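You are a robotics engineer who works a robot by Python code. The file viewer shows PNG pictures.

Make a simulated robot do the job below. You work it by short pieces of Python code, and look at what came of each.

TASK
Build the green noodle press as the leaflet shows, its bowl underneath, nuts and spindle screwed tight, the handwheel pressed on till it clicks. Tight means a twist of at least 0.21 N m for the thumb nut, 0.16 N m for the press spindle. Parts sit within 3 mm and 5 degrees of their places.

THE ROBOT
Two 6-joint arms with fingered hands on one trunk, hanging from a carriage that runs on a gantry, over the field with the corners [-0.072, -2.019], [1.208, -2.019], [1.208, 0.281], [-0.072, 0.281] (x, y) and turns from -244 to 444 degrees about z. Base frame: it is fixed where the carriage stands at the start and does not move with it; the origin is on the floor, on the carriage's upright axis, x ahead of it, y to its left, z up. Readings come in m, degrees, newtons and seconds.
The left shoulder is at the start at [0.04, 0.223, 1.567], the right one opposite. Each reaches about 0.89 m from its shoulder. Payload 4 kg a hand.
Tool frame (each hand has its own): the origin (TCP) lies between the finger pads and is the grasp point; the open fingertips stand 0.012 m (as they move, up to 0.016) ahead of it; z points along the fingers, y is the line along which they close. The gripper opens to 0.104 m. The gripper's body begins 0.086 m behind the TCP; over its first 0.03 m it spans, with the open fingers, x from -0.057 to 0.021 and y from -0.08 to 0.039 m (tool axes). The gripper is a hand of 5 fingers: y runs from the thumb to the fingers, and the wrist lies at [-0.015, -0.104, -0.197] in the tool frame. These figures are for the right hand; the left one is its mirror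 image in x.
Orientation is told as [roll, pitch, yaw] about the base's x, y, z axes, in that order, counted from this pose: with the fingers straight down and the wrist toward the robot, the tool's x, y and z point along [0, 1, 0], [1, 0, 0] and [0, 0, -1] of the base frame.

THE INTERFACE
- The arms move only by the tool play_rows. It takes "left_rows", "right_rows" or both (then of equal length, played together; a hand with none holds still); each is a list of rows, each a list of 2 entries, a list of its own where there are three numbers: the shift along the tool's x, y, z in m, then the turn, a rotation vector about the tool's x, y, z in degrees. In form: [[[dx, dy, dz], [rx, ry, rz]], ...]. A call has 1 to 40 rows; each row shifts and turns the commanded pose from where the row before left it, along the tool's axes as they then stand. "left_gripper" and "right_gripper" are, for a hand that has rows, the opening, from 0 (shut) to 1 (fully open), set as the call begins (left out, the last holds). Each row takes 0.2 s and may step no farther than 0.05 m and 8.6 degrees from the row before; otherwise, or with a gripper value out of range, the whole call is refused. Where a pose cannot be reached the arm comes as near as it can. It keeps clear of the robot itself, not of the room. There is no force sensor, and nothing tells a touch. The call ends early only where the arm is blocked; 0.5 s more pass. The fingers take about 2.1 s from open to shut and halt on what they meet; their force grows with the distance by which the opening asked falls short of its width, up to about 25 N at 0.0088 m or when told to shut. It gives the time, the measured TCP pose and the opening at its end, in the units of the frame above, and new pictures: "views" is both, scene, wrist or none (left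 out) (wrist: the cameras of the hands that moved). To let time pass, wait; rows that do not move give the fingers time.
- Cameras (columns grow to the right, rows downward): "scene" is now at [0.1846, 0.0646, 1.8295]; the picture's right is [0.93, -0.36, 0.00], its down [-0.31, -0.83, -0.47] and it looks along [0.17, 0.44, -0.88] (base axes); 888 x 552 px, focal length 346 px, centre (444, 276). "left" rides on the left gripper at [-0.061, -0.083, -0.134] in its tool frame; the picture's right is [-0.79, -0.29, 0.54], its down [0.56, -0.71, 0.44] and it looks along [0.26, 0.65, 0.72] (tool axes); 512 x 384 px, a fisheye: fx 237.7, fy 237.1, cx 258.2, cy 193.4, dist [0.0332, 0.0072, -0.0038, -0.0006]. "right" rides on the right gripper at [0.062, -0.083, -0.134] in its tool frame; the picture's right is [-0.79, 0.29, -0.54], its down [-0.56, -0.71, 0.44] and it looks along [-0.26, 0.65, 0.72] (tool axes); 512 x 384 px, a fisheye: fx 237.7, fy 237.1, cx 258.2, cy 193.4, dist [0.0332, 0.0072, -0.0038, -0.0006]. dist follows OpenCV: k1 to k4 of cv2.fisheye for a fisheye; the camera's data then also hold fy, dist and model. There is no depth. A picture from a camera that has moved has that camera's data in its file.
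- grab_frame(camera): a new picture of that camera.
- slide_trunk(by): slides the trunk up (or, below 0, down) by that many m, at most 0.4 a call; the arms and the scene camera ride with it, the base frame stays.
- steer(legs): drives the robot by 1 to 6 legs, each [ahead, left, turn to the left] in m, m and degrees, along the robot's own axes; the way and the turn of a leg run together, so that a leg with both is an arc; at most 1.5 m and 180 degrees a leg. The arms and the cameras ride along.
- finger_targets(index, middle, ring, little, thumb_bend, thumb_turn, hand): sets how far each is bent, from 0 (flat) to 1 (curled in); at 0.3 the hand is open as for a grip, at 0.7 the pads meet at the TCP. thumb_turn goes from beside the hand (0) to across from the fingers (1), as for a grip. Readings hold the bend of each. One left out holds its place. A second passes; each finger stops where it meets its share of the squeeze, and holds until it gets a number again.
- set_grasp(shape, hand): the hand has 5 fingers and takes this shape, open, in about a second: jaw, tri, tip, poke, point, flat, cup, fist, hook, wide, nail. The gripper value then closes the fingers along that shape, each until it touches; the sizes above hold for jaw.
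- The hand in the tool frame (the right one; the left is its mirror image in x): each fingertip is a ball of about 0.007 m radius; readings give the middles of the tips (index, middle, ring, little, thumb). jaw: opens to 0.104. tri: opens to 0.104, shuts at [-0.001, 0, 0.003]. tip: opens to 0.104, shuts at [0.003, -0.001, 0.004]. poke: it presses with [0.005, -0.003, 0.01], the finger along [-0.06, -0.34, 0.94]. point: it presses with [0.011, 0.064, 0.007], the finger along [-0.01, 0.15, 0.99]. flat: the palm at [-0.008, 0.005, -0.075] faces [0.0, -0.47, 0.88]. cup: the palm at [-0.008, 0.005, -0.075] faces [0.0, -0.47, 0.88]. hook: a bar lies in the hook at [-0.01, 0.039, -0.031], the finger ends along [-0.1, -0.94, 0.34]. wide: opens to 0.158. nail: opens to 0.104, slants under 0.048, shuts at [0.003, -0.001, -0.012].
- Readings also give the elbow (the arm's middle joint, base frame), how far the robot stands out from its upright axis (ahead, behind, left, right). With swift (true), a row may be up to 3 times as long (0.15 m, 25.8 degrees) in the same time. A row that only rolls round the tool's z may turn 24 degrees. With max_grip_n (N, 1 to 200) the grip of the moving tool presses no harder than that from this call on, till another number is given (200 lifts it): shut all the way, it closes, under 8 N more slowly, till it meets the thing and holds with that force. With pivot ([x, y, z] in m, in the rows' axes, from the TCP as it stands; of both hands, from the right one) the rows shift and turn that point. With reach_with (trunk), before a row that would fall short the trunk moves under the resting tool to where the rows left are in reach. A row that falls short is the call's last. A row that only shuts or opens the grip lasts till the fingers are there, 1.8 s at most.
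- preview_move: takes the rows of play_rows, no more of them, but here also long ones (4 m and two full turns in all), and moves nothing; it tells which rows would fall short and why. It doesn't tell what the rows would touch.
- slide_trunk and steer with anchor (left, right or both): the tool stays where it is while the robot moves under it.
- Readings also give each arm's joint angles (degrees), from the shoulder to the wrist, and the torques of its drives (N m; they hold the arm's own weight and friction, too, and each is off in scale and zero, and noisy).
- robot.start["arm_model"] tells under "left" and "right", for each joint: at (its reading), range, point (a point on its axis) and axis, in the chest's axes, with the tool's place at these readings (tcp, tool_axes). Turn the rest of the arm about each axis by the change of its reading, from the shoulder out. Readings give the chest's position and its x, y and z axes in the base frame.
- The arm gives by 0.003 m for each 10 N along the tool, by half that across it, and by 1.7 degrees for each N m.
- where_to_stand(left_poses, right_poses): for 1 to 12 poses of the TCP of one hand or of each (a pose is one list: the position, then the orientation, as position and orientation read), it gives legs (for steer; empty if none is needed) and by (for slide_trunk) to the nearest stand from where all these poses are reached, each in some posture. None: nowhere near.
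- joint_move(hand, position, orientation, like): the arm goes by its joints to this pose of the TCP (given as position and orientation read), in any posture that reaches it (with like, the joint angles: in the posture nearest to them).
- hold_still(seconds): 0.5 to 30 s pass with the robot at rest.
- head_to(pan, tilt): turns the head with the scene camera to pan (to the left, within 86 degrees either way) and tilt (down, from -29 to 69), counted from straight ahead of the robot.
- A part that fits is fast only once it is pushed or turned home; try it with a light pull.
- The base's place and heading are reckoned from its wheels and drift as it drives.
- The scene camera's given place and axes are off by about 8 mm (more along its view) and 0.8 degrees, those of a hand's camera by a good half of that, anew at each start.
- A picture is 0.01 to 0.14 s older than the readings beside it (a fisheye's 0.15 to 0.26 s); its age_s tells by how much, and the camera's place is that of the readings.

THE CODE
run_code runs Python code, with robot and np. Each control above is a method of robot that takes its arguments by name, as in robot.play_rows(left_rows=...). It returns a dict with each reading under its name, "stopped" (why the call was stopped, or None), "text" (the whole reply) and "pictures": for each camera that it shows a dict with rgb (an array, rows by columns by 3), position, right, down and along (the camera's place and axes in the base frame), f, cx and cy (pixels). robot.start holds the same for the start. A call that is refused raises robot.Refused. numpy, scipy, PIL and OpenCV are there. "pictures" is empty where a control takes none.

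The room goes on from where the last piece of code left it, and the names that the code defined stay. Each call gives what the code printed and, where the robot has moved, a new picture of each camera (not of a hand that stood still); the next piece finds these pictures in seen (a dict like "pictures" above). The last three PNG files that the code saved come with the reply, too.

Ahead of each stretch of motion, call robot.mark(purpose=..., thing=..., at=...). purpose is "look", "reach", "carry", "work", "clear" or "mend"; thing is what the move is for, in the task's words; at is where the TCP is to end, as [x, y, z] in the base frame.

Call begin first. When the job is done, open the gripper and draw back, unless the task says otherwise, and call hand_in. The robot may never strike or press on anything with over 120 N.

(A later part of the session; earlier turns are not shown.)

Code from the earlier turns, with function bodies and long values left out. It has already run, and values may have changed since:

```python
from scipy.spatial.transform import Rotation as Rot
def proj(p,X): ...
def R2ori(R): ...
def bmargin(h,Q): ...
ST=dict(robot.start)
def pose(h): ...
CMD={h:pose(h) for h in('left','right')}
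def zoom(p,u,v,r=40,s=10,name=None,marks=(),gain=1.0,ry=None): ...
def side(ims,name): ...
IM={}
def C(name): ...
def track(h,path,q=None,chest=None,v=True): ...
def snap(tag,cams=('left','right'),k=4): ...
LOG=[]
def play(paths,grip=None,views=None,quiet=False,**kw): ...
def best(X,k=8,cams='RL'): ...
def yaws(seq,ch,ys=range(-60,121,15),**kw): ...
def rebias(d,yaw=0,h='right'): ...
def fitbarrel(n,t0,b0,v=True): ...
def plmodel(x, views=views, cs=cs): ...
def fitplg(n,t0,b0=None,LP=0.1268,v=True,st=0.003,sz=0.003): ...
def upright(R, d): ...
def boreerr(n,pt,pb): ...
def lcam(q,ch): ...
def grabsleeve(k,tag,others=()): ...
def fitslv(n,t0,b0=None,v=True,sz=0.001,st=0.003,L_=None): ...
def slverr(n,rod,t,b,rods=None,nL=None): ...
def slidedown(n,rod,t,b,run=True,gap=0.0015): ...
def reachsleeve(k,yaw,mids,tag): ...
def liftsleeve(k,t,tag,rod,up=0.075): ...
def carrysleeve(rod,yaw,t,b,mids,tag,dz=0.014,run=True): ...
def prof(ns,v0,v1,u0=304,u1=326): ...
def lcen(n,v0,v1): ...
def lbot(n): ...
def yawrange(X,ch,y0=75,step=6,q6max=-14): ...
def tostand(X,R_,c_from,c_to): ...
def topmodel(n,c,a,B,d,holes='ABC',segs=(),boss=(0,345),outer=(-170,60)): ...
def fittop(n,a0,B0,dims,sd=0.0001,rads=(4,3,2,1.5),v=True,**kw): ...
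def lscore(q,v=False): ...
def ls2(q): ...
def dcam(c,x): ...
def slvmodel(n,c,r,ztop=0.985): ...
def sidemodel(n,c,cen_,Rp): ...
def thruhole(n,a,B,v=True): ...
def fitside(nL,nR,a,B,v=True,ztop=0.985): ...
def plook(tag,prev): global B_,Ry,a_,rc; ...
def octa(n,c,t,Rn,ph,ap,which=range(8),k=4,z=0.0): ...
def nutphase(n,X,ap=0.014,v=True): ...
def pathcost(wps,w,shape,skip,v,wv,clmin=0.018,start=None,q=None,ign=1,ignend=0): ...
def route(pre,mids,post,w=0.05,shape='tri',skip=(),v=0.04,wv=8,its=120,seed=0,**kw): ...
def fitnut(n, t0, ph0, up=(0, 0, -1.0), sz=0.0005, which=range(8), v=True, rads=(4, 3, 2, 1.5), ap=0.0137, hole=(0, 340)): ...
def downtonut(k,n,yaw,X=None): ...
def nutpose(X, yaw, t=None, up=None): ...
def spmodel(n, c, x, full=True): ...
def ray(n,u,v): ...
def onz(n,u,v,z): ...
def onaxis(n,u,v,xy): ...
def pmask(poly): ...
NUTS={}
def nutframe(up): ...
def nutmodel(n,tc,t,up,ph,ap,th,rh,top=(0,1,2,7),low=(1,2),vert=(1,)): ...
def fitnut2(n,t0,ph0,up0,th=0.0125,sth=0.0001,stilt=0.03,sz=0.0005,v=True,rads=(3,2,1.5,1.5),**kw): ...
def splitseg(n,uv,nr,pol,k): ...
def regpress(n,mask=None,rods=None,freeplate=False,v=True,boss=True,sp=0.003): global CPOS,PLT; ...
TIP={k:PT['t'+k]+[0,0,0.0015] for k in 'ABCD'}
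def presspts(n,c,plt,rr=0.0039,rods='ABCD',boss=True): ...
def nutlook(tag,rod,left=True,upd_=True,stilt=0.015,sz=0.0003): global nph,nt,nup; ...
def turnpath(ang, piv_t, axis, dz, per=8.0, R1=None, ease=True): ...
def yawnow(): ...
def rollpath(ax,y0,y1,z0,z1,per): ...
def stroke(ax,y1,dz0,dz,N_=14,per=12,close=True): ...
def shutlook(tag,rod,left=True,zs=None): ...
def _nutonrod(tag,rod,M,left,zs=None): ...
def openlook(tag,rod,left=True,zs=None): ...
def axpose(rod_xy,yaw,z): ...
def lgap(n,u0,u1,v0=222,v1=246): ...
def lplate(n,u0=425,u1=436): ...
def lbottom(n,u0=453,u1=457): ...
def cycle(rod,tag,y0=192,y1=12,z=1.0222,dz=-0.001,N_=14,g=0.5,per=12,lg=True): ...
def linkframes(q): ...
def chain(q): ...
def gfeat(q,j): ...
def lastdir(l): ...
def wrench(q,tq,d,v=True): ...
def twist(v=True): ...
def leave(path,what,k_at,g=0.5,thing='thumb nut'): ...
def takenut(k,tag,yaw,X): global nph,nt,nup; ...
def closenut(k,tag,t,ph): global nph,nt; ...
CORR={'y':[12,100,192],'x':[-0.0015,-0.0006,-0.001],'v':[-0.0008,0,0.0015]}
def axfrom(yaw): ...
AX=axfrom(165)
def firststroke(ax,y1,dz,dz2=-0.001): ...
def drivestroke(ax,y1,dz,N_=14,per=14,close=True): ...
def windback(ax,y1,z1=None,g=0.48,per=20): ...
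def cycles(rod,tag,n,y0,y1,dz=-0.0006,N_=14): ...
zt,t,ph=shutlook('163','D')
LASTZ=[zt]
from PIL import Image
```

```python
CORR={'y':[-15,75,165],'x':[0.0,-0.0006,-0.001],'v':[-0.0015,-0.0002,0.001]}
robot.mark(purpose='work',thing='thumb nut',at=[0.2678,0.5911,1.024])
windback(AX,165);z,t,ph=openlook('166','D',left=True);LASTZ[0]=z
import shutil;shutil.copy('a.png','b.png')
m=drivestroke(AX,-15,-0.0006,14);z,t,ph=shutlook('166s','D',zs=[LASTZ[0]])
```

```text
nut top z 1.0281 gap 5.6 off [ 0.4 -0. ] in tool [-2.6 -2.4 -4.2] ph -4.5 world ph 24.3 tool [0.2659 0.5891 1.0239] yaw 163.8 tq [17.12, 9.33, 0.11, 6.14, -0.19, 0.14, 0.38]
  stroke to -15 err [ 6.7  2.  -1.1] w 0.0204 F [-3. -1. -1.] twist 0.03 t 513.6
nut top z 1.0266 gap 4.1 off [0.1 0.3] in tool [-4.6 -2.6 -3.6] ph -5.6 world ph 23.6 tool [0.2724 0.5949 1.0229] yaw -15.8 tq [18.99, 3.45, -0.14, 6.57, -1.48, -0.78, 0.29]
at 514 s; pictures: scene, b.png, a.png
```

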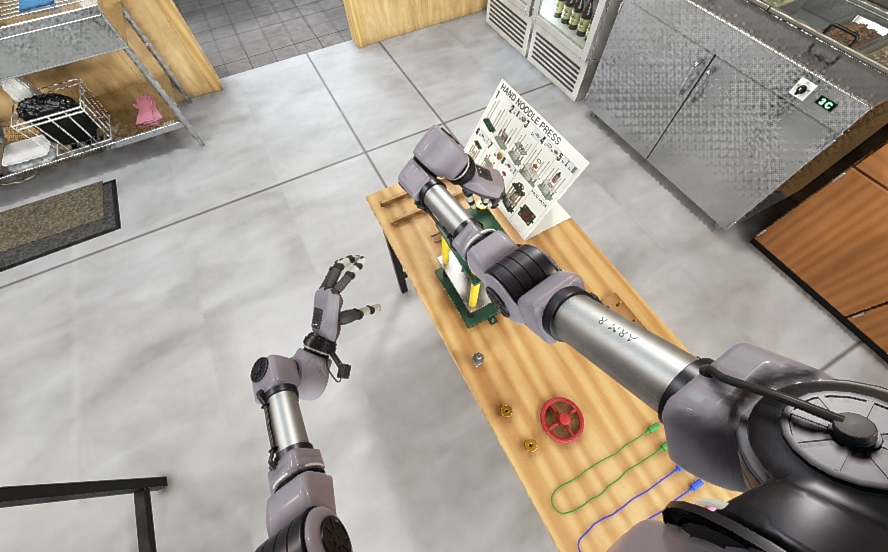

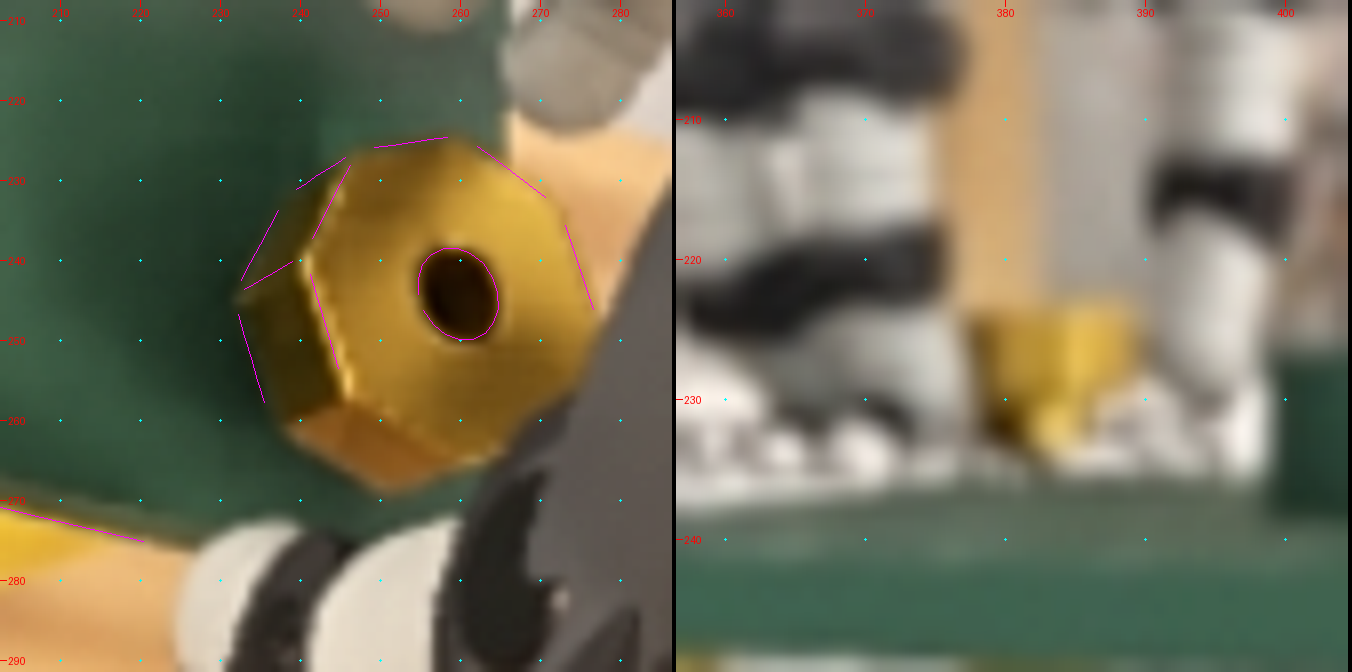

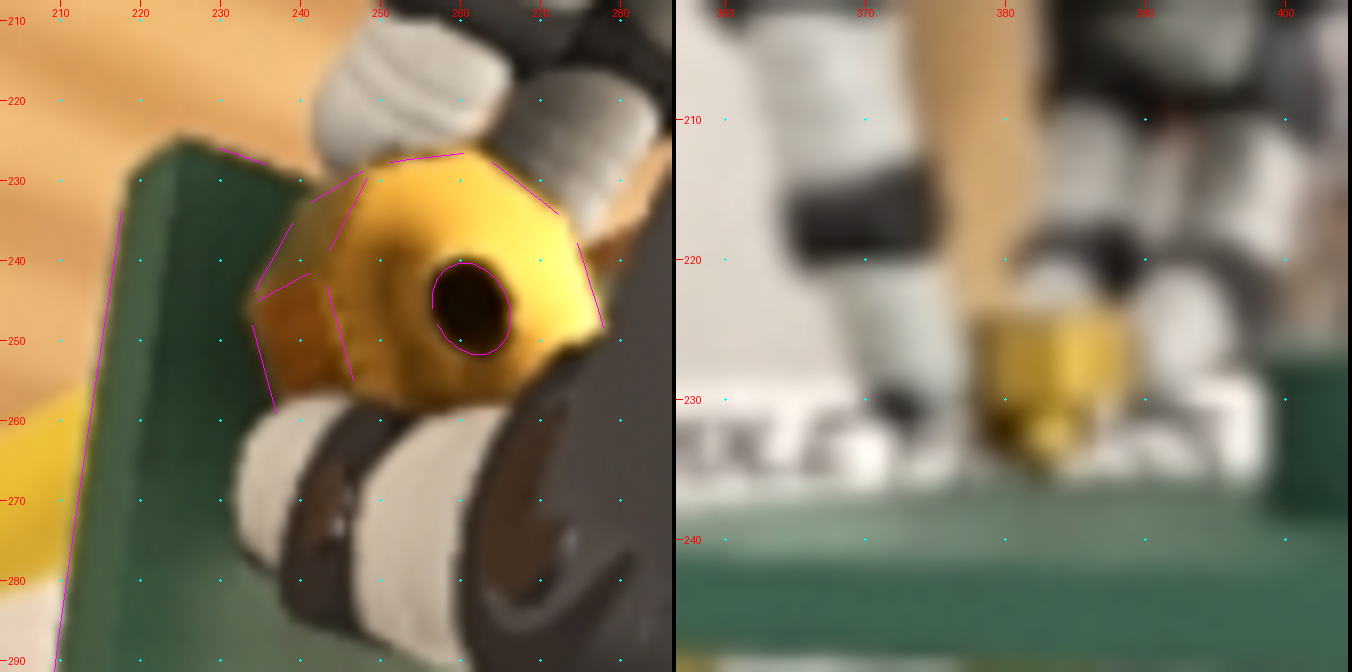

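```python
cycles('D','167',3,165,-15)
```

```text
nut top z 1.0272 gap 4.7 off [0.4 0. ] in tool [-2.  -1.3 -3.3] ph -17.7 world ph 11.1 tool [0.2672 0.5895 1.024 ] yaw 163.8 tq [16.35, 8.84, 0.04, 6.47, 0.02, 0.24, 0.39]
  stroke to -15 err [ 5.1  0.9 -1.4] w 0.0206 F [-2. -0. -2.] twist -0.00 t 522.2
nut top z 1.0257 gap 3.2 off [0.2 0.2] in tool [-2.9 -1.9 -3.2] ph -8.8 world ph 20.3 tool [0.2713 0.5934 1.0225] yaw -15.8 tq [19.11, 3.8, -0.16, 7.65, -1.69, -0.62, 0.32]
nut top z 1.0261 gap 3.6 off [0.4 0. ] in tool [-3.  -1.8 -3.6] ph -7.0 world ph 22.1 tool [0.2664 0.5886 1.0225] yaw 164.1 tq [17.3, 9.21, -0.49, 6.42, -0.14, 0.18, 0.22]
  stroke to -15 err [ 5.   0.7 -1.5] w 0.0193 F [-4. -0. -1.] twist 0.08 t 530.7
nut top z 1.0253 gap 2.8 off [0.2 0.2] in tool [-3.8 -1.2 -3. ] ph -10.0 world ph 19.2 tool [0.271  0.5945 1.0223] yaw -15.8 tq [18.22, 3.61, 0.52, 6.33, -1.39, -0.97, 0.31]
nut top z 1.0259 gap 3.4 off [ 0.4 -0.1] in tool [-2.3 -1.8 -1.9] ph -12.1 world ph 16.6 tool [0.2665 0.5892 1.024 ] yaw 163.7 tq [17.24, 9.7, -0.18, 6.81, -0.12, 0.24, 0.42]
  stroke to -15 err [ 5.6 -0.4  0. ] w 0.0174 F [-4.  1. -2.] twist 0.06 t 538.8
nut top z 1.0281 gap 5.6 off [1.2 0.7] in tool [-2.7 -3.6 -4.6] ph -12.5 world ph 16.5 tool [0.274  0.5933 1.0235] yaw -16.0 tq [18.39, 4.01, 0.26, 6.2, -1.6, -1.11, 0.29]
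at 539 s; pictures: scene, a.png
```

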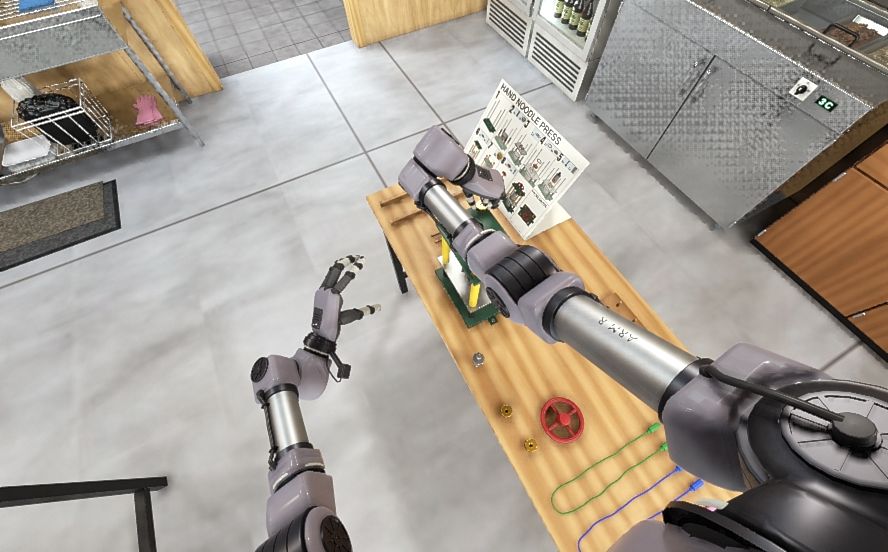

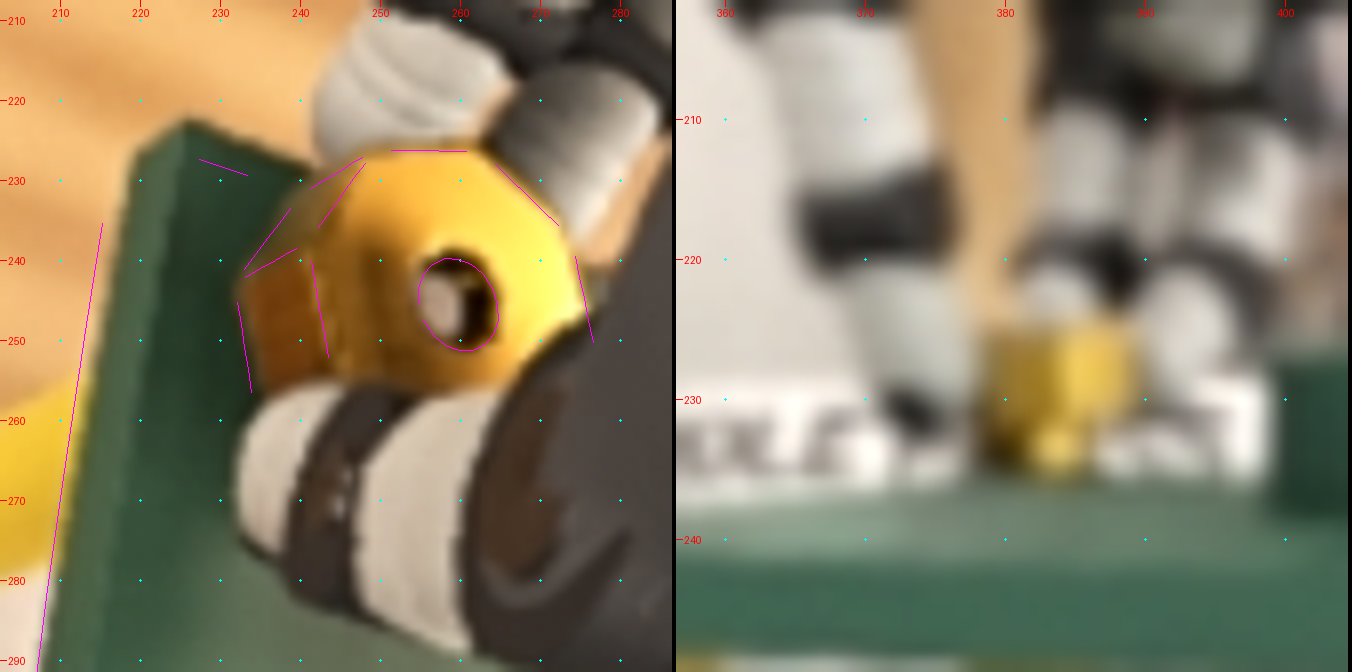

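```python
def cycles(rod,tag,n,y0,y1,dz=-0.0006,N_=14):
    for i in range(n):
        windback(AX,y0);z,t,ph=openlook('%s_%d'%(tag,i),rod,zs=[LASTZ[0]],left=False);LASTZ[0]=z+dz
        m=drivestroke(AX,y1,dz,N_);z,t,ph=shutlook('%s_%ds'%(tag,i),rod,zs=[LASTZ[0]])
        if m>0.25: print('seated');break
LASTZ[0]=1.0253
cycles('D','168',3,165,-15)
```

```text
nut top z 1.0253 gap 2.8 off [ 0.4 -0. ] in tool [-3.1 -2.  -1.5] ph -8.6 world ph 20.0 tool [0.2662 0.5885 1.0238] yaw 163.6 tq [16.93, 10.76, -0.27, 6.46, -0.1, 0.36, 0.44]
  stroke to -15 err [6.6 0.8 2.1] w 0.0167 F [-2. -1. -1.] twist -0.01 t 546.9
nut top z 1.0268 gap 4.3 off [1.  0.5] in tool [-3.5 -4.3 -3. ] ph -11.7 world ph 17.4 tool [0.2746 0.5937 1.0238] yaw -15.8 tq [19.57, 3.63, -0.27, 6.98, -1.3, -0.51, 0.27]
nut top z 1.0247 gap 2.2 off [ 0.5 -0.1] in tool [-3.  -1.6 -0.4] ph -11.1 world ph 17.5 tool [0.2666 0.5884 1.0243] yaw 163.6 tq [16.62, 9.39, -0.04, 6.83, 0.03, 0.11, 0.32]
  stroke to -15 err [5.3 0.8 1.4] w 0.0192 F [-7. -1. -5.] twist 0.09 t 555.2
nut top z 1.0258 gap 3.3 off [0.8 0.7] in tool [-3.5 -3.3 -2. ] ph -8.4 world ph 20.9 tool [0.2735 0.5942 1.0238] yaw -15.7 tq [19.02, 3.37, 0.29, 7.31, -1.64, -1.67, 0.23]
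nut top z 1.0242 gap 1.7 off [0.5 0. ] in tool [-2.5 -2.8 -0. ] ph -8.7 world ph 20.0 tool [0.2656 0.5894 1.0242] yaw 163.7 tq [16.77, 9.91, -0.23, 6.45, -0.18, 0.09, 0.45]
right [0.271  0.604  1.0285] [0.8, 0.1, -15.9] err mm [ 6.5 10.8  7.6] deg 1.21 w 0.0145 q [47.5, 11.0, 0.0, 38.7, -27.3, -99.6, 109.6]
time: 563.6
left_position: [-0.0565, 0.5231, 1.0249]
left_orientation: [-57.5, -51.8, 84.0]
left_grip_width: 0.1037
left_shape: jaw
left_bend: [0.3, 0.3, 0.3, 0.3, 0.3, 0.98]
left_fingertips: [[-0.0107, 0.0578, 0.0025], [0.0103, 0.0591, 0.0039], [0.0305, 0.0583, 0.0008], [0.0546, 0.0551, -0.0184], [0.0006, -0.0599, 0.0015]]
left_joint angles: [32.7, -13.3, 0.0, 38.5, 104.0, -59.9, -86.4]
left_joint torques: [15.93, -6.37, -0.82, 7.61, 1.56, -0.65, -0.13]
left_elbow: [-0.2637, 0.134, 1.1737]
right_position: [0.271, 0.604, 1.0285]
right_orientation: [0.8, 0.1, -15.9]
right_grip_width: 0.0145
rig
Traceback (most recent call last):
  File "code317", line 4, in cycles
    m=drivestroke(AX,y1,dz,N_);z,t,ph=shutlook('%s_%ds'%(tag,i),rod,zs=[LASTZ[0]])
  File "code311", line 5, in drivestroke
    play({'right':path},{'right':0.0},quiet=True,max_grip_n=N_);w=twist(False)
    ~~~~^^^^^^^^^^^^^^^^^^^^^^^^^^^^^^^^^^^^^^^^^^^^^^^^^^^^^^^
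  File "code53", line 6, in play
    r=_play(paths,grip,views,quiet,**kw)
  File "code25", line 23, in play
    rep(r,paths.keys());print(r['text'][:600]);raise RuntimeError('move fell short')
                                               ^^^^^^^^^^^^^^^^^^^^^^^^^^^^^^^^^^^^^
RuntimeError: move fell short
at 564 s; pictures: scene, right, left, a.png
```

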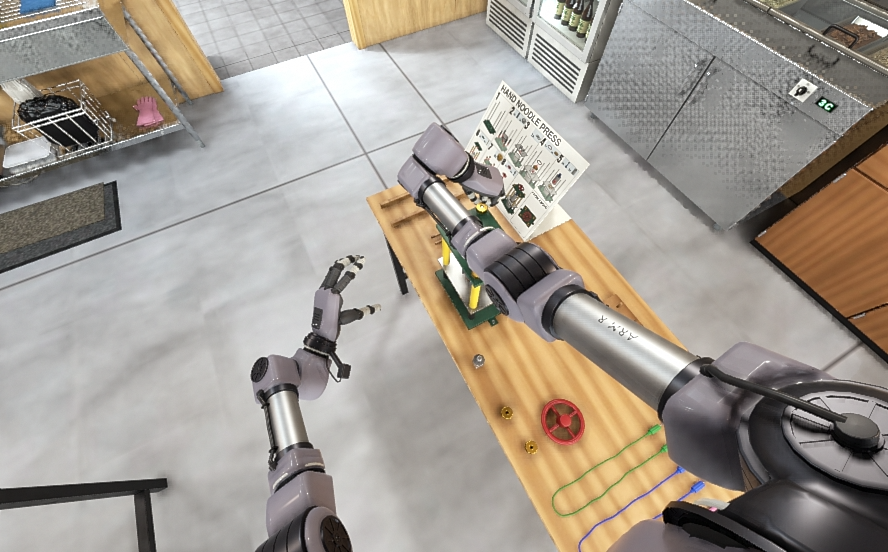

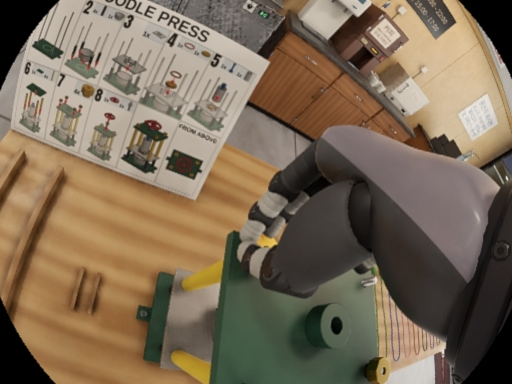

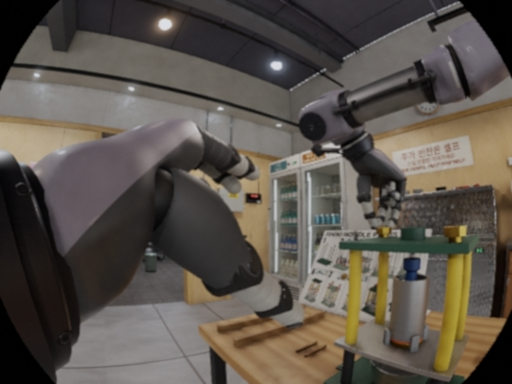

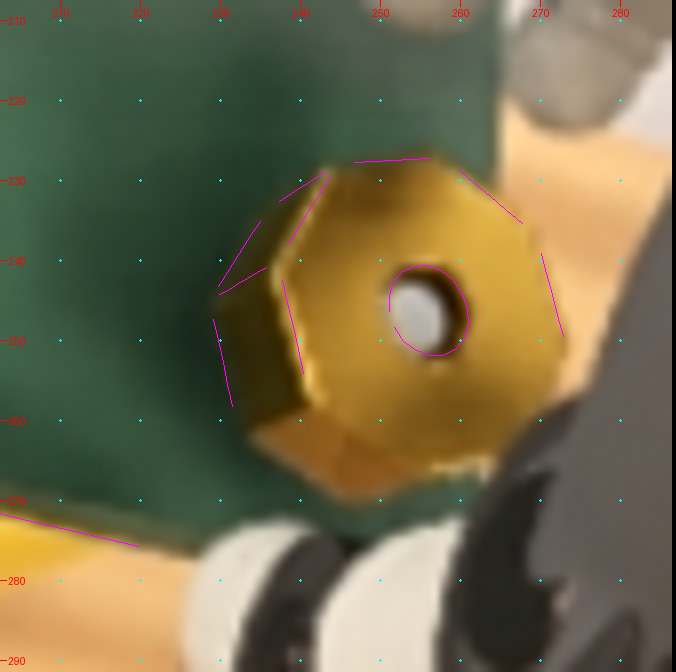

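```python
print({k:v for k,v in ST.items() if k not in('pictures','text')})
print(ST.get('text'))
for l in LOG[-16:]:
    print(l['h'],l['path'][-1][0].round(4),l['pose'][0].round(4),((l['pose'][0]-l['path'][-1][0])*1e3).round(1),l['q'],np.round(l['chest'][0],4) if isinstance(l['chest'],tuple) else l['chest'])
snap('169')
side([zoom(IM['L169'],*(proj(C('L138'),TIP['D'])+[0,-2]),30,12,gain=1.5),zoom(IM['R169'],250,250,60,6)],'a.png')
print(CMD['right'])
```

```text
{'stopped': None, 'time': 563.6, 'left_position': [-0.0565, 0.5231, 1.0249], 'left_orientation': [-57.5, -51.8, 84.0], 'left_grip_width': 0.1037, 'left_shape': 'jaw', 'left_bend': [0.3, 0.3, 0.3, 0.3, 0.3, 0.98], 'left_fingertips': [[-0.0107, 0.0578, 0.0025], [0.0103, 0.0591, 0.0039], [0.0305, 0.0583, 0.0008], [0.0546, 0.0551, -0.0184], [0.0006, -0.0599, 0.0015]], 'left_joint angles': [32.7, -13.3, 0.0, 38.5, 104.0, -59.9, -86.4], 'left_joint torques': [15.93, -6.37, -0.82, 7.61, 1.56, -0.65, -0.13], 'left_elbow': [-0.2637, 0.134, 1.1737], 'right_position': [0.271, 0.604, 1.0285], 'right_orientation': [0.8, 0.1, -15.9], 'right_grip_width': 0.0145, 'right_shape': 'tri', 'right_bend': [0.72, 0.6, 1.0, 1.0, 0.63, 1.0], 'right_fingertips': [[0.0058, 0.0021, 0.0006], [-0.0095, 0.0185, 0.0047], [-0.0268, -0.0044, -0.0652], [-0.0435, -0.007, -0.0705], [0.0018, -0.0093, -0.0001]], 'right_joint angles': [47.5, 11.0, 0.0, 38.7, -27.3, -99.6, 109.6], 'right_joint torques': [12.92, 2.86, -0.5, 3.57, -0.88, -5.72, -0.36], 'right_elbow': [0.1419, 0.3028, 1.2358], 'trunk travel left (down, up)': [-0.613, 0.187], 'robot x, y, heading': [-0.062, -0.07, 104.1], 'stands out': [0.693, 0.094, 0.289, 0.536], 'chest position': [-0.0617, -0.0692, 1.4389], 'chest axes': [[-0.2448, 0.9696, 0.0027], [-0.9696, -0.2448, -0.0012], [-0.0005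, -0.0029, 1.0]], 'head pan, tilt': [-41.9, 62.0], 'arm_model': {'left': {'at': [-13.67, 57.82, 0.0, 115.9, 39.98, -56.71, 26.17], 'range': [[-66.0, 170.0], [-23.0, 147.0], [0.0, 0.0], [2.0, 144.0], [-164.0, 164.0], [-115.0, 115.0], [-172.0, 172.0]], 'point': [[0.04, 0.1523, 0.0], [0.04, 0.223, 0.0], [0.027, 0.3104, -0.0534], [0.0261, 0.5142, -0.1852], [0.1273, 0.5008, -0.2011], [0.3446, 0.4793, -0.1817], [0.3777, 0.4792, -0.2257]], 'axis': [[0.0, -1.0, 0.0], [0.9717, 0.0, -0.2364], [0.0, 0.0, 0.0], [-0.2, -0.5326, -0.8224], [-0.9291, 0.3697, -0.0134], [-0.3532, -0.8973, -0.2648], [-0.6018, 0.0012, 0.7986]], 'slides': [False, False, False, False, False, False, False], 'tcp': [0.449, 0.464, -0.379], 'tool_axes': [[0.0011, 1.0, -0.0007], [1.0, -0.0011, 0.0], [0.0, -0.0007, -1.0]]}, 'right': {'at': [47.21, -21.83, 0.0, 12.42, 135.27, 31.34, -135.71], 'range': [[-66.0, 170.0], [-23.0, 147.0], [0.0, 0.0], [2.0, 144.0], [-164.0, 164.0], [-115.0, 115.0], [-172.0, 172.0]], 'point': [[0.04, -0.1524, 0.0], [0.04, -0.223, 0.0], [0.1103, -0.1846, -0.0651], [0.295, -0.095, -0.1948], [0.3595, -0.0567, -0.2658], [0.4951, 0.0643, -0.3883], [0.5282, 0.0643, -0.4323]], 'axis': [[0.0, -1.0, 0.0], [-0.6793, 0.0, -0.7338], [0.0, 0.0, 0.0], [0.2729, -0.9283, -0.2526], [0.8114, 0.3631, -0.458], [-0.5576, 0.7158, -0.4204], [0.6019, -0.0001, -0.7986]], 'slides': [False, False, False, False, False, False, False], 'tcp': [0.5995, 0.0793, -0.5856], 'tool_axes': [[0.0, 1.0, -0.0001], [1.0, 0.0, 0.0001], [0.0001, -0.0001, -1.0]]}}, "right joints allow a turn about the tool's z of": [10.0, -190.0], "left joints allow a turn about the tool's z of": [0.0, 0.0], 'left hand out of reach, approached as far as the arm can': "row 18 (row 18: the arm would meet the robot's body; short by 0.017 m and 2.0 degrees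)"}
time: 563.6
left_position: [-0.0565, 0.5231, 1.0249]
left_orientation: [-57.5, -51.8, 84.0]
left_grip_width: 0.1037
left_shape: jaw
left_bend: [0.3, 0.3, 0.3, 0.3, 0.3, 0.98]
left_fingertips: [[-0.0107, 0.0578, 0.0025], [0.0103, 0.0591, 0.0039], [0.0305, 0.0583, 0.0008], [0.0546, 0.0551, -0.0184], [0.0006, -0.0599, 0.0015]]
left_joint angles: [32.7, -13.3, 0.0, 38.5, 104.0, -59.9, -86.4]
left_joint torques: [15.93, -6.37, -0.82, 7.61, 1.56, -0.65, -0.13]
left_elbow: [-0.2637, 0.134, 1.1737]
right_position: [0.271, 0.604, 1.0285]
right_orientation: [0.8, 0.1, -15.9]
right_grip_width: 0.0145
right_shape: tri
right_bend: [0.72, 0.6, 1.0, 1.0, 0.63, 1.0]
right_fingertips: [[0.0058, 0.0021, 0.0006], [-0.0095, 0.0185, 0.0047], [-0.0268, -0.0044, -0.0652], [-0.0435, -0.007, -0.0705], [0.0018, -0.0093, -0.0001]]
right_joint angles: [47.5, 11.0, 0.0, 38.7, -27.3, -99.6, 109.6]
right_joint torques: [12.92, 2.86, -0.5, 3.57, -0.88, -5.72, -0.36]
right_elbow: [0.1419, 0.3028, 1.2358]
right joints allow a turn about the tool's z of: [10.0, -190.0]
trunk travel left (down, up): [-0.613, 0.187]
robot x, y, heading: [-0.062, -0.07, 104.1]
stands out: [0.693, 0.094, 0.289, 0.536]
chest position: [-0.0617, -0.0692, 1.4389]
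chest axes: [[-0.2448, 0.9696, 0.0027], [-0.9696, -0.2448, -0.0012], [-0.0005, -0.0029, 1.0]]
head pan, tilt: [-41.9, 62.0]
right [0.2648 0.5916 1.0257] [0.2694 0.5938 1.0243] [ 4.6  2.2 -1.4] [  46.5   11.     0.    40.3  -27.3 -101.   108.9] -0.0639
right [0.2603 0.588  1.0257] [0.2657 0.5863 1.0221] [ 5.4 -1.7 -3.6] [ 39.5  34.    0.   54.4  62.2 -90.8 -76.3] -0.0622
right [0.2648 0.5916 1.0251] [0.2692 0.5938 1.0238] [ 4.4  2.2 -1.3] [  46.1   10.9    0.    40.7  -27.3 -100.9  108.9] -0.0629
right [0.2603 0.5881 1.0251] [0.2646 0.5881 1.0228] [ 4.3 -0.  -2.3] [ 39.8  33.7   0.   54.1  61.6 -90.8 -76.5] -0.0631
right [0.2645 0.5932 1.0245] [0.2712 0.5952 1.0234] [ 6.7  2.  -1.1] [  46.9   11.     0.    39.2  -27.4 -100.5  109.3] -0.063
right [0.2603 0.5881 1.0245] [0.2675 0.5894 1.0213] [ 7.2  1.3 -3.2] [ 40.   33.9   0.   53.5  61.8 -90.6 -76.9] -0.0631
right [0.2645 0.5932 1.0239] [0.2696 0.5941 1.0225] [ 5.1  0.9 -1.4] [  47.    10.9    0.    39.1  -27.2 -100.8  109.1] -0.0631
right [0.2603 0.5881 1.0239] [0.2651 0.5878 1.0223] [ 4.8 -0.3 -1.6] [ 39.9  33.8   0.   53.5  61.8 -90.6 -76.7] -0.0631
right [0.2645 0.5932 1.0233] [0.2695 0.5939 1.0218] [ 5.   0.7 -1.5] [  46.9   10.9    0.    39.1  -27.3 -100.6  109.4] -0.063
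right [0.2603 0.5881 1.0233] [0.2661 0.5888 1.0221] [ 5.8  0.7 -1.2] [ 39.7  34.    0.   54.   62.2 -90.5 -76.5] -0.063
right [0.2645 0.5932 1.0227] [0.2701 0.5928 1.0227] [ 5.6 -0.4  0. ] [  46.9   10.9    0.    39.2  -27.2 -100.7  109.4] -0.0632
right [0.2603 0.5881 1.0227] [0.2648 0.5868 1.0232] [ 4.5 -1.3  0.5] [ 39.4  33.9   0.   54.7  62.  -90.6 -76. ] -0.0631
right [0.2645 0.5932 1.0221] [0.2711 0.594  1.0242] [6.6 0.8 2.1] [  46.9   10.9    0.    39.3  -27.4 -100.5  109.4] -0.0629
right [0.2603 0.5881 1.0221] [0.266  0.5866 1.0239] [ 5.7 -1.5  1.8] [ 39.4  34.    0.   54.5  62.2 -90.8 -76. ] -0.0631
right [0.2645 0.5932 1.0215] [0.2698 0.594  1.0229] [5.3 0.8 1.4] [  46.8   10.9    0.    39.4  -27.4 -100.6  109.3] -0.0625
right [0.2603 0.5881 1.0215] [0.266  0.5891 1.0241] [5.7 1.  2.6] [ 39.4  34.    0.   54.4  62.2 -90.5 -76.1] -0.0637
(array([0.2645, 0.5932, 1.0209]), array([[ 0.2588,  0.9659,  0.    ],
       [ 0.9659, -0.2588,  0.    ],
       [ 0.    ,  0.    , -1.    ]]))
at 564 s; pictures: a.png
```

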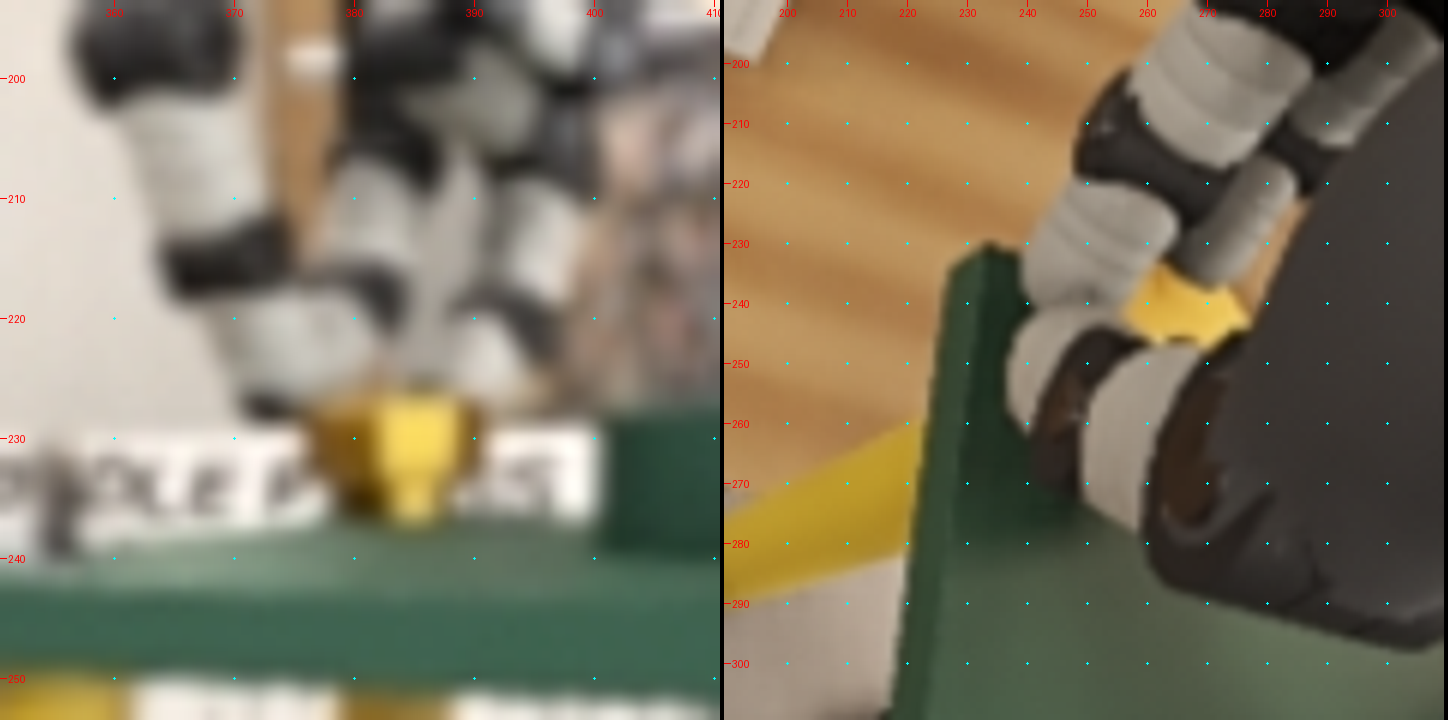

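```python
print(wrench(np.array(ST['right_joint angles']),np.array(ST['right_joint torques']),np.zeros(7)))
```

```text
hand exerts F [-25.3   1.9  -6.2] M [ 0.02 -0.    0.13] sd Mz 0.09
[-25.3487   1.8564  -6.2108   0.0186  -0.0016   0.1305]
at 564 s; pictures: none, as the robot has not moved
```

```python
for l in LOG[-62:-14]:
    print(l['h'],len(l['path']),l['path'][-1][0].round(4),'yaw %.0f'%R2ori(l['path'][-1][1])[2],((l['pose'][0]-l['path'][-1][0])*1e3).round(1),np.degrees(Rot.from_matrix(l['pose'][1]@l['path'][-1][1].T).as_rotvec()).round(1),np.round(l['chest'],4))
print()
for l in LOG[-14:]:
    print(l['h'],len(l['path']),l['path'][-1][0].round(4),'yaw %.0f'%R2ori(l['path'][-1][1])[2],((l['pose'][0]-l['path'][-1][0])*1e3).round(1),np.degrees(Rot.from_matrix(l['pose'][1]@l['path'][-1][1].T).as_rotvec()).round(1),np.round(l['chest'],4),l['tq'])
```

```text
right 16 [0.2528 0.3305 0.7964] yaw 124 [ 1.3 -1.6  2.7] [-0.7  0.1 -0.2] [ -0.0631  -0.0718   1.4394 104.1822]
right 6 [0.2512 0.3334 0.7544] yaw 124 [ 1.5 -3.1  1.1] [-0.9  0.1 -0.2] [ -0.0631  -0.0717   1.4394 104.1822]
right 1 [0.2512 0.3334 0.7544] yaw 124 [ 1.5 -3.3  0.7] [-0.9  0.1 -0.2] [ -0.0631  -0.0718   1.4394 104.1822]
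right 14 [0.1669 0.4381 1.0597] yaw -172 [ 1.6 -0.7  0.8] [-0.7  0.1 -0.1] [ -0.063   -0.0718   1.4394 104.1822]
right 4 [0.166  0.4389 1.0396] yaw -172 [ 2.6  1.5 -0.1] [-0.7  0.1 -0.5] [ -0.0632  -0.0718   1.4394 104.1822]
right 3 [0.1654 0.4387 1.0328] yaw -172 [ 2.9 -0.2  1.6] [-0.6  0.1 -0.5] [ -0.063   -0.0717   1.4395 104.1766]
right 13 [0.1639 0.4419 1.0313] yaw 98 [3.1 1.  0.2] [-1.  -0.  -0.3] [ -0.063   -0.0717   1.4394 104.1822]
right 12 [0.1679 0.445  1.0283] yaw 18 [2.3 1.  0.2] [-0.7 -0.  -0.4] [ -0.0634  -0.0719   1.4394 104.1822]
right 13 [0.1671 0.4374 1.0283] yaw -168 [4.1 0.3 0.4] [-0.6  0.2 -0.4] [ -0.063   -0.0718   1.4394 104.1766]
right 1 [0.1665 0.4374 1.0253] yaw -168 [ 5.5 -0.7  0.3] [-0.6 -0.1 -0.4] [ -0.063   -0.0718   1.4394 104.1822]
right 1 [0.1665 0.4374 1.0253] yaw -168 [ 4.4  1.4 -0.8] [-0.6 -0.1 -0.4] [ -0.0632  -0.0719   1.4394 104.1822]
right 16 [0.1682 0.4449 1.0223] yaw 12 [-0.4  1.2  1.1] [-0.2  0.4 -0.5] [ -0.0637  -0.072    1.4394 104.1766]
right 13 [0.1648 0.438  1.0226] yaw -168 [2.3 0.8 0.5] [-0.6 -0.  -0.4] [ -0.0631  -0.0717   1.4394 104.1766]
right 1 [0.1648 0.438  1.0226] yaw -168 [ 2.7  0.4 -0.4] [-0.8 -0.3 -0.4] [ -0.0631  -0.0719   1.4394 104.1766]
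right 16 [0.1688 0.4419 1.0216] yaw 12 [ 0.4  3.  -0.8] [-0.2 -0.  -0.6] [ -0.0649  -0.0695   1.4396 104.1822]
right 13 [0.1648 0.438  1.0225] yaw -168 [ 2.4  1.2 -1.3] [-0.6 -0.  -0.1] [ -0.0635  -0.0705   1.4411 104.1766]
right 1 [0.1648 0.438  1.0225] yaw -168 [ 2.2  0.3 -0.8] [-0.9 -0.3 -0.4] [ -0.0636  -0.0705   1.4411 104.1822]
right 16 [0.1686 0.4431 1.0213] yaw 12 [2.6 0.8 0.2] [-0.2  0.1 -0.8] [ -0.0642  -0.0716   1.4424 104.1822]
right 13 [0.1648 0.438  1.0222] yaw -168 [ 3.2  1.3 -0.7] [-0.6  0.1 -0.3] [ -0.0631  -0.0718   1.4411 104.1822]
right 1 [0.1648 0.438  1.0222] yaw -168 [ 3.5  1.4 -0.7] [-0.8 -0.1 -0.4] [ -0.063   -0.0718   1.4411 104.1766]
right 16 [0.1686 0.4431 1.0212] yaw 12 [ 2.   0.6 -1. ] [-0.2 -0.  -0.4] [ -0.0643  -0.0721   1.4407 104.1822]
right 13 [0.1648 0.438  1.0217] yaw -168 [ 3.6  1.1 -2. ] [-0.6  0.2 -0.3] [ -0.0628  -0.0705   1.4416 104.1766]
right 1 [0.1648 0.438  1.0217] yaw -168 [ 3.5  0.6 -2. ] [-0.9 -0.1 -0.4] [ -0.0629  -0.0706   1.4415 104.1822]
right 16 [0.1686 0.4431 1.0207] yaw 12 [ 1.7  0.4 -1.2] [ 0.1  0.2 -0.7] [ -0.0648  -0.0724   1.441  104.1822]
right 13 [0.1648 0.438  1.022 ] yaw -168 [ 3.   2.  -2.4] [-0.5  0.3 -0.4] [ -0.0633  -0.0717   1.44   104.1766]
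right 1 [0.1648 0.438  1.022 ] yaw -168 [ 2.6  1.4 -1.7] [-0.6  0.3 -0.5] [ -0.0637  -0.0717   1.44   104.1822]
right 16 [0.1686 0.4431 1.0215] yaw 12 [ 1.5 -0.7 -3.3] [-0.3  0.  -0.9] [ -0.0638  -0.072    1.44   104.1822]
right 13 [0.1648 0.438  1.022 ] yaw -168 [ 3.4  3.2 -2.3] [-0.5  0.1 -0.5] [ -0.0635  -0.0717   1.44   104.1766]
right 1 [0.1648 0.438  1.022 ] yaw -168 [ 3.6  1.5 -1.1] [-0.5  0.1 -0.6] [ -0.0636  -0.0716   1.44   104.1822]
right 16 [0.1686 0.4431 1.0215] yaw 12 [ 1.4 -1.4 -2.7] [-0.9  0.3 -1. ] [ -0.0632  -0.0718   1.4417 104.1822]
right 13 [0.1648 0.438  1.0222] yaw -168 [ 4.   0.8 -1. ] [-0.6  0.2 -0.5] [ -0.0631  -0.0709   1.4401 104.1766]
right 1 [0.1648 0.438  1.0222] yaw -168 [ 3.4  0.7 -0.9] [-0.6  0.2 -0.6] [ -0.0632  -0.0708   1.4401 104.1822]
right 11 [0.1651 0.4432 1.0217] yaw 80 [ 2.6 -0.9 -0.3] [-0.8  0.2 -0.8] [ -0.0636  -0.0712   1.4401 104.1877]
right 7 [0.1686 0.4431 1.0214] yaw 12 [ 0.7 -0.6 -0.4] [-0.8  0.4 -0.6] [ -0.0639  -0.0723   1.4405 104.1822]
right 13 [0.1648 0.438  1.0212] yaw -168 [ 3.8  1.9 -0.5] [-0.4  0.2 -0.4] [ -0.0632  -0.0712   1.4411 104.1766]
right 1 [0.1648 0.438  1.0212] yaw -168 [ 3.3  2.1 -0.7] [-0.5  0.1 -0.7] [ -0.0634  -0.0711   1.4411 104.1822]
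right 11 [0.1651 0.4432 1.0207] yaw 80 [ 0.5 -1.5 -1.6] [-0.4  0.6 -0.3] [ -0.0647  -0.0723   1.4411 104.1933]
right 4 [0.1667 0.4438 1.0207] yaw 50 [-1.9  3.1 -1.7] [-0.2  0.7  0.1] [ -0.0642  -0.0706   1.4409 104.1877]
right 1 [0.1667 0.4438 1.0207] yaw 50 [ 3.7  2.1 -1.7] [-0.7 -0.2 -0.7] [ -0.0626  -0.0715   1.4406 104.1822]
right 15 [0.3883 0.4396 0.796 ] yaw 67 [ 3.8 -3.7 -1.6] [-0.9 -0.1 -0.6] [ -0.0626  -0.0715   1.4406 104.1822]
right 6 [0.3846 0.4444 0.7573] yaw 67 [ 3.3 -2.4 -0.5] [-0.6 -0.3 -0.7] [ -0.0626  -0.0715   1.4406 104.1822]
right 1 [0.3846 0.4444 0.7573] yaw 67 [ 3.4 -2.5 -0.6] [-0.6 -0.3 -0.7] [ -0.0626  -0.0715   1.4406 104.1822]
right 17 [0.2686 0.5887 1.0483] yaw 165 [ 7.3  0.2 -3.4] [-1.  -0.2 -0.7] [ -0.0626  -0.0715   1.4406 104.1822]
right 4 [0.2606 0.5883 1.0395] yaw 166 [ 4.4  1.3 -3.2] [-0.7  0.  -0.8] [ -0.0626  -0.0717   1.4406 104.1822]
right 4 [0.2613 0.5868 1.0335] yaw 166 [ 5.6  1.4 -4.4] [-0.7  0.  -0.8] [ -0.0625  -0.0714   1.4406 104.1822]
right 10 [0.2613 0.5919 1.0262] yaw 75 [ 3.7  0.1 -1.6] [-0.4  0.3 -0.8] [ -0.063   -0.0715   1.4406 104.1822]
right 8 [0.2648 0.5916 1.0257] yaw -15 [ 4.6  2.2 -1.4] [-0.4 -0.1 -0.8] [ -0.0639  -0.0697   1.4413 104.1822]
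right 11 [0.2603 0.588  1.0257] yaw 165 [ 5.4 -1.7 -3.6] [-0.6  0.1 -0.7] [ -0.0622  -0.0718   1.4397 104.1766]

right 15 [0.2648 0.5916 1.0251] yaw -15 [ 4.4  2.2 -1.3] [-0.3 -0.1 -0.7] [ -0.0629  -0.0702   1.4404 104.1752] [17.69  5.2  -0.02  6.33 -1.81 -2.5   0.19]
right 11 [0.2603 0.5881 1.0251] yaw 165 [ 4.3 -0.  -2.3] [-0.5 -0.3 -0.5] [ -0.0631  -0.0708   1.4413 104.1766] [17.12  9.33  0.11  6.14 -0.19  0.14  0.38]
right 15 [0.2645 0.5932 1.0245] yaw -15 [ 6.7  2.  -1.1] [-0.4 -0.2 -0.9] [ -0.063   -0.0705   1.4412 104.1766] [18.99  3.45 -0.14  6.57 -1.48 -0.78  0.29]
right 11 [0.2603 0.5881 1.0245] yaw 165 [ 7.2  1.3 -3.2] [-0.4  0.  -0.6] [ -0.0631  -0.0707   1.4413 104.1766] [16.35  8.84  0.04  6.47  0.02  0.24  0.39]
right 15 [0.2645 0.5932 1.0239] yaw -15 [ 5.1  0.9 -1.4] [-0.9 -0.1 -1.1] [ -0.0631  -0.0705   1.4412 104.1766] [19.11  3.8  -0.16  7.65 -1.69 -0.62  0.32]
right 11 [0.2603 0.5881 1.0239] yaw 165 [ 4.8 -0.3 -1.6] [-0.6  0.2 -0.6] [ -0.0631  -0.0708   1.4413 104.1822] [17.3   9.21 -0.49  6.42 -0.14  0.18  0.22]
right 15 [0.2645 0.5932 1.0233] yaw -15 [ 5.   0.7 -1.5] [-0.5  0.  -1.1] [ -0.063   -0.0705   1.4412 104.1752] [18.22  3.61  0.52  6.33 -1.39 -0.97  0.31]
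right 11 [0.2603 0.5881 1.0233] yaw 165 [ 5.8  0.7 -1.2] [-0.4  0.2 -0.8] [ -0.063   -0.0709   1.4413 104.1766] [17.24  9.7  -0.18  6.81 -0.12  0.24  0.42]
right 15 [0.2645 0.5932 1.0227] yaw -15 [ 5.6 -0.4  0. ] [-0.7 -0.1 -1.2] [ -0.0632  -0.0703   1.4413 104.1822] [18.39  4.01  0.26  6.2  -1.6  -1.11  0.29]
right 11 [0.2603 0.5881 1.0227] yaw 165 [ 4.5 -1.3  0.5] [-0.4  0.  -0.7] [ -0.0631  -0.0705   1.4413 104.1766] [16.93 10.76 -0.27  6.46 -0.1   0.36  0.44]
right 15 [0.2645 0.5932 1.0221] yaw -15 [6.6 0.8 2.1] [-0.3 -0.4 -1.1] [ -0.0629  -0.0705   1.4413 104.1696] [19.57  3.63 -0.27  6.98 -1.3  -0.51  0.27]
right 11 [0.2603 0.5881 1.0221] yaw 165 [ 5.7 -1.5  1.8] [-0.5  0.  -0.7] [ -0.0631  -0.0709   1.4413 104.1766] [16.62  9.39 -0.04  6.83  0.03  0.11  0.32]
right 15 [0.2645 0.5932 1.0215] yaw -15 [5.3 0.8 1.4] [-0.5 -0.3 -0.9] [ -0.0625  -0.0711   1.4405 104.1822] [19.02  3.37  0.29  7.31 -1.64 -1.67  0.23]
right 11 [0.2603 0.5881 1.0215] yaw 165 [5.7 1.  2.6] [-0.5  0.2 -0.7] [ -0.0637  -0.0707   1.4405 104.1766] [16.77  9.91 -0.23  6.45 -0.18  0.09  0.45]
at 564 s; pictures: none, as the robot has not moved
```

```python
robot.mark(purpose='mend',thing='thumb nut',at=[0.2665,0.589,1.020])
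p,R=CMD['right'];z1=1.0172
rel_=R@np.array([0.007,0,0])
path=[(p+rel_*0.7+[0,0,0.002],R),(p+rel_+[0,0,0.003],R),(p+rel_+[0,0,0.003],R),(p+rel_*0.5+[0,0,0.001],R)]+rollpath(AX,-15,165,p[2],z1,20)
Q,E=track('right',path,v=False);print(E.max(),bmargin('right',Q).min())
play({'right':path},{'right':0.5},max_grip_n=200)
z,t,ph=openlook('170','D',left=True);twist()
```

```text
6.393063334882685e-05 14.212967211213368
Traceback (most recent call last):
  File "code321", line 6, in <module>
    play({'right':path},{'right':0.5},max_grip_n=200)
    ~~~~^^^^^^^^^^^^^^^^^^^^^^^^^^^^^^^^^^^^^^^^^^^^^
  File "code53", line 6, in play
    r=_play(paths,grip,views,quiet,**kw)
  File "code25", line 18, in play
    r=upd(robot.play_rows(**a));bad=False
          ~~~~~~~~~~~~~~~^^^^^
Refused: row 5 steps farther than a row can; nothing moved
at 564 s; pictures: scene
```

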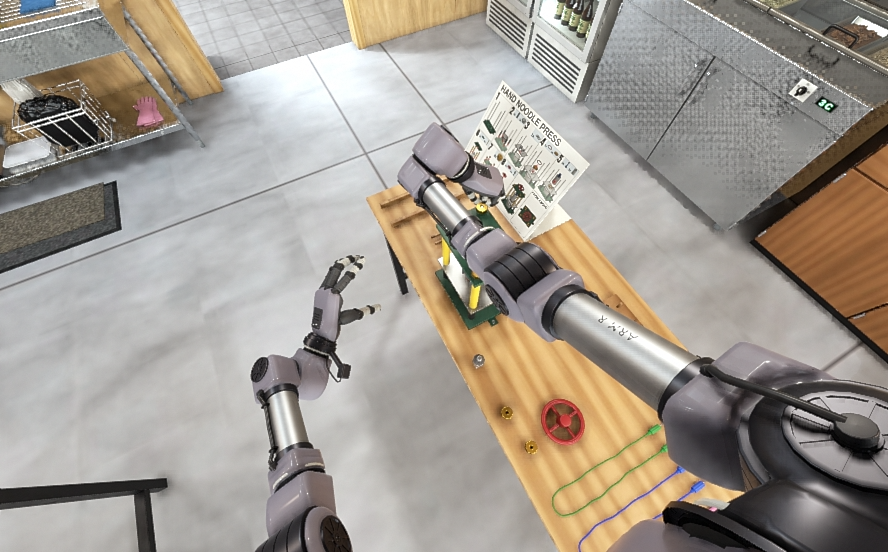

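```python
path=[(p+rel_*0.7+[0,0,0.002],R),(p+rel_+[0,0,0.003],R),(p+rel_*0.8+[0,0,0.002],R),axpose(AX,-10,p[2]-0.001)]+rollpath(AX,-10,165,p[2]-0.001,z1,20)
Q,E=track('right',path,v=False);print(E.max(),bmargin('right',Q).min())
play({'right':path},{'right':0.5},max_grip_n=200)
z,t,ph=openlook('170','D',left=True);twist()
```

```text
4.8330894176881566e-05 14.394044264735655
right [0.2659 0.5891 1.0178] [0.3, 0.3, 164.3] err mm [5.6 1.  0.6] deg 0.82 w 0.0522 q [39.3, 33.8, 0.0, 54.0, 61.9, -90.1, -76.6]
nut top z 1.0239 gap 1.4 off [ 0.4 -0.1] in tool [-2.9 -1.9 -3.9] ph 11.4 world ph 40.0 tool [0.2663 0.5886 1.02  ] yaw 163.6 tq [16.99, 9.68, -0.43, 6.58, -0.12, 0.23, 0.3]
hand exerts F [-0.4  0.5 -0.1] M [ 0.05  0.01 -0.07] sd Mz 0.09
at 567 s; pictures: scene, right, left, a.png
```

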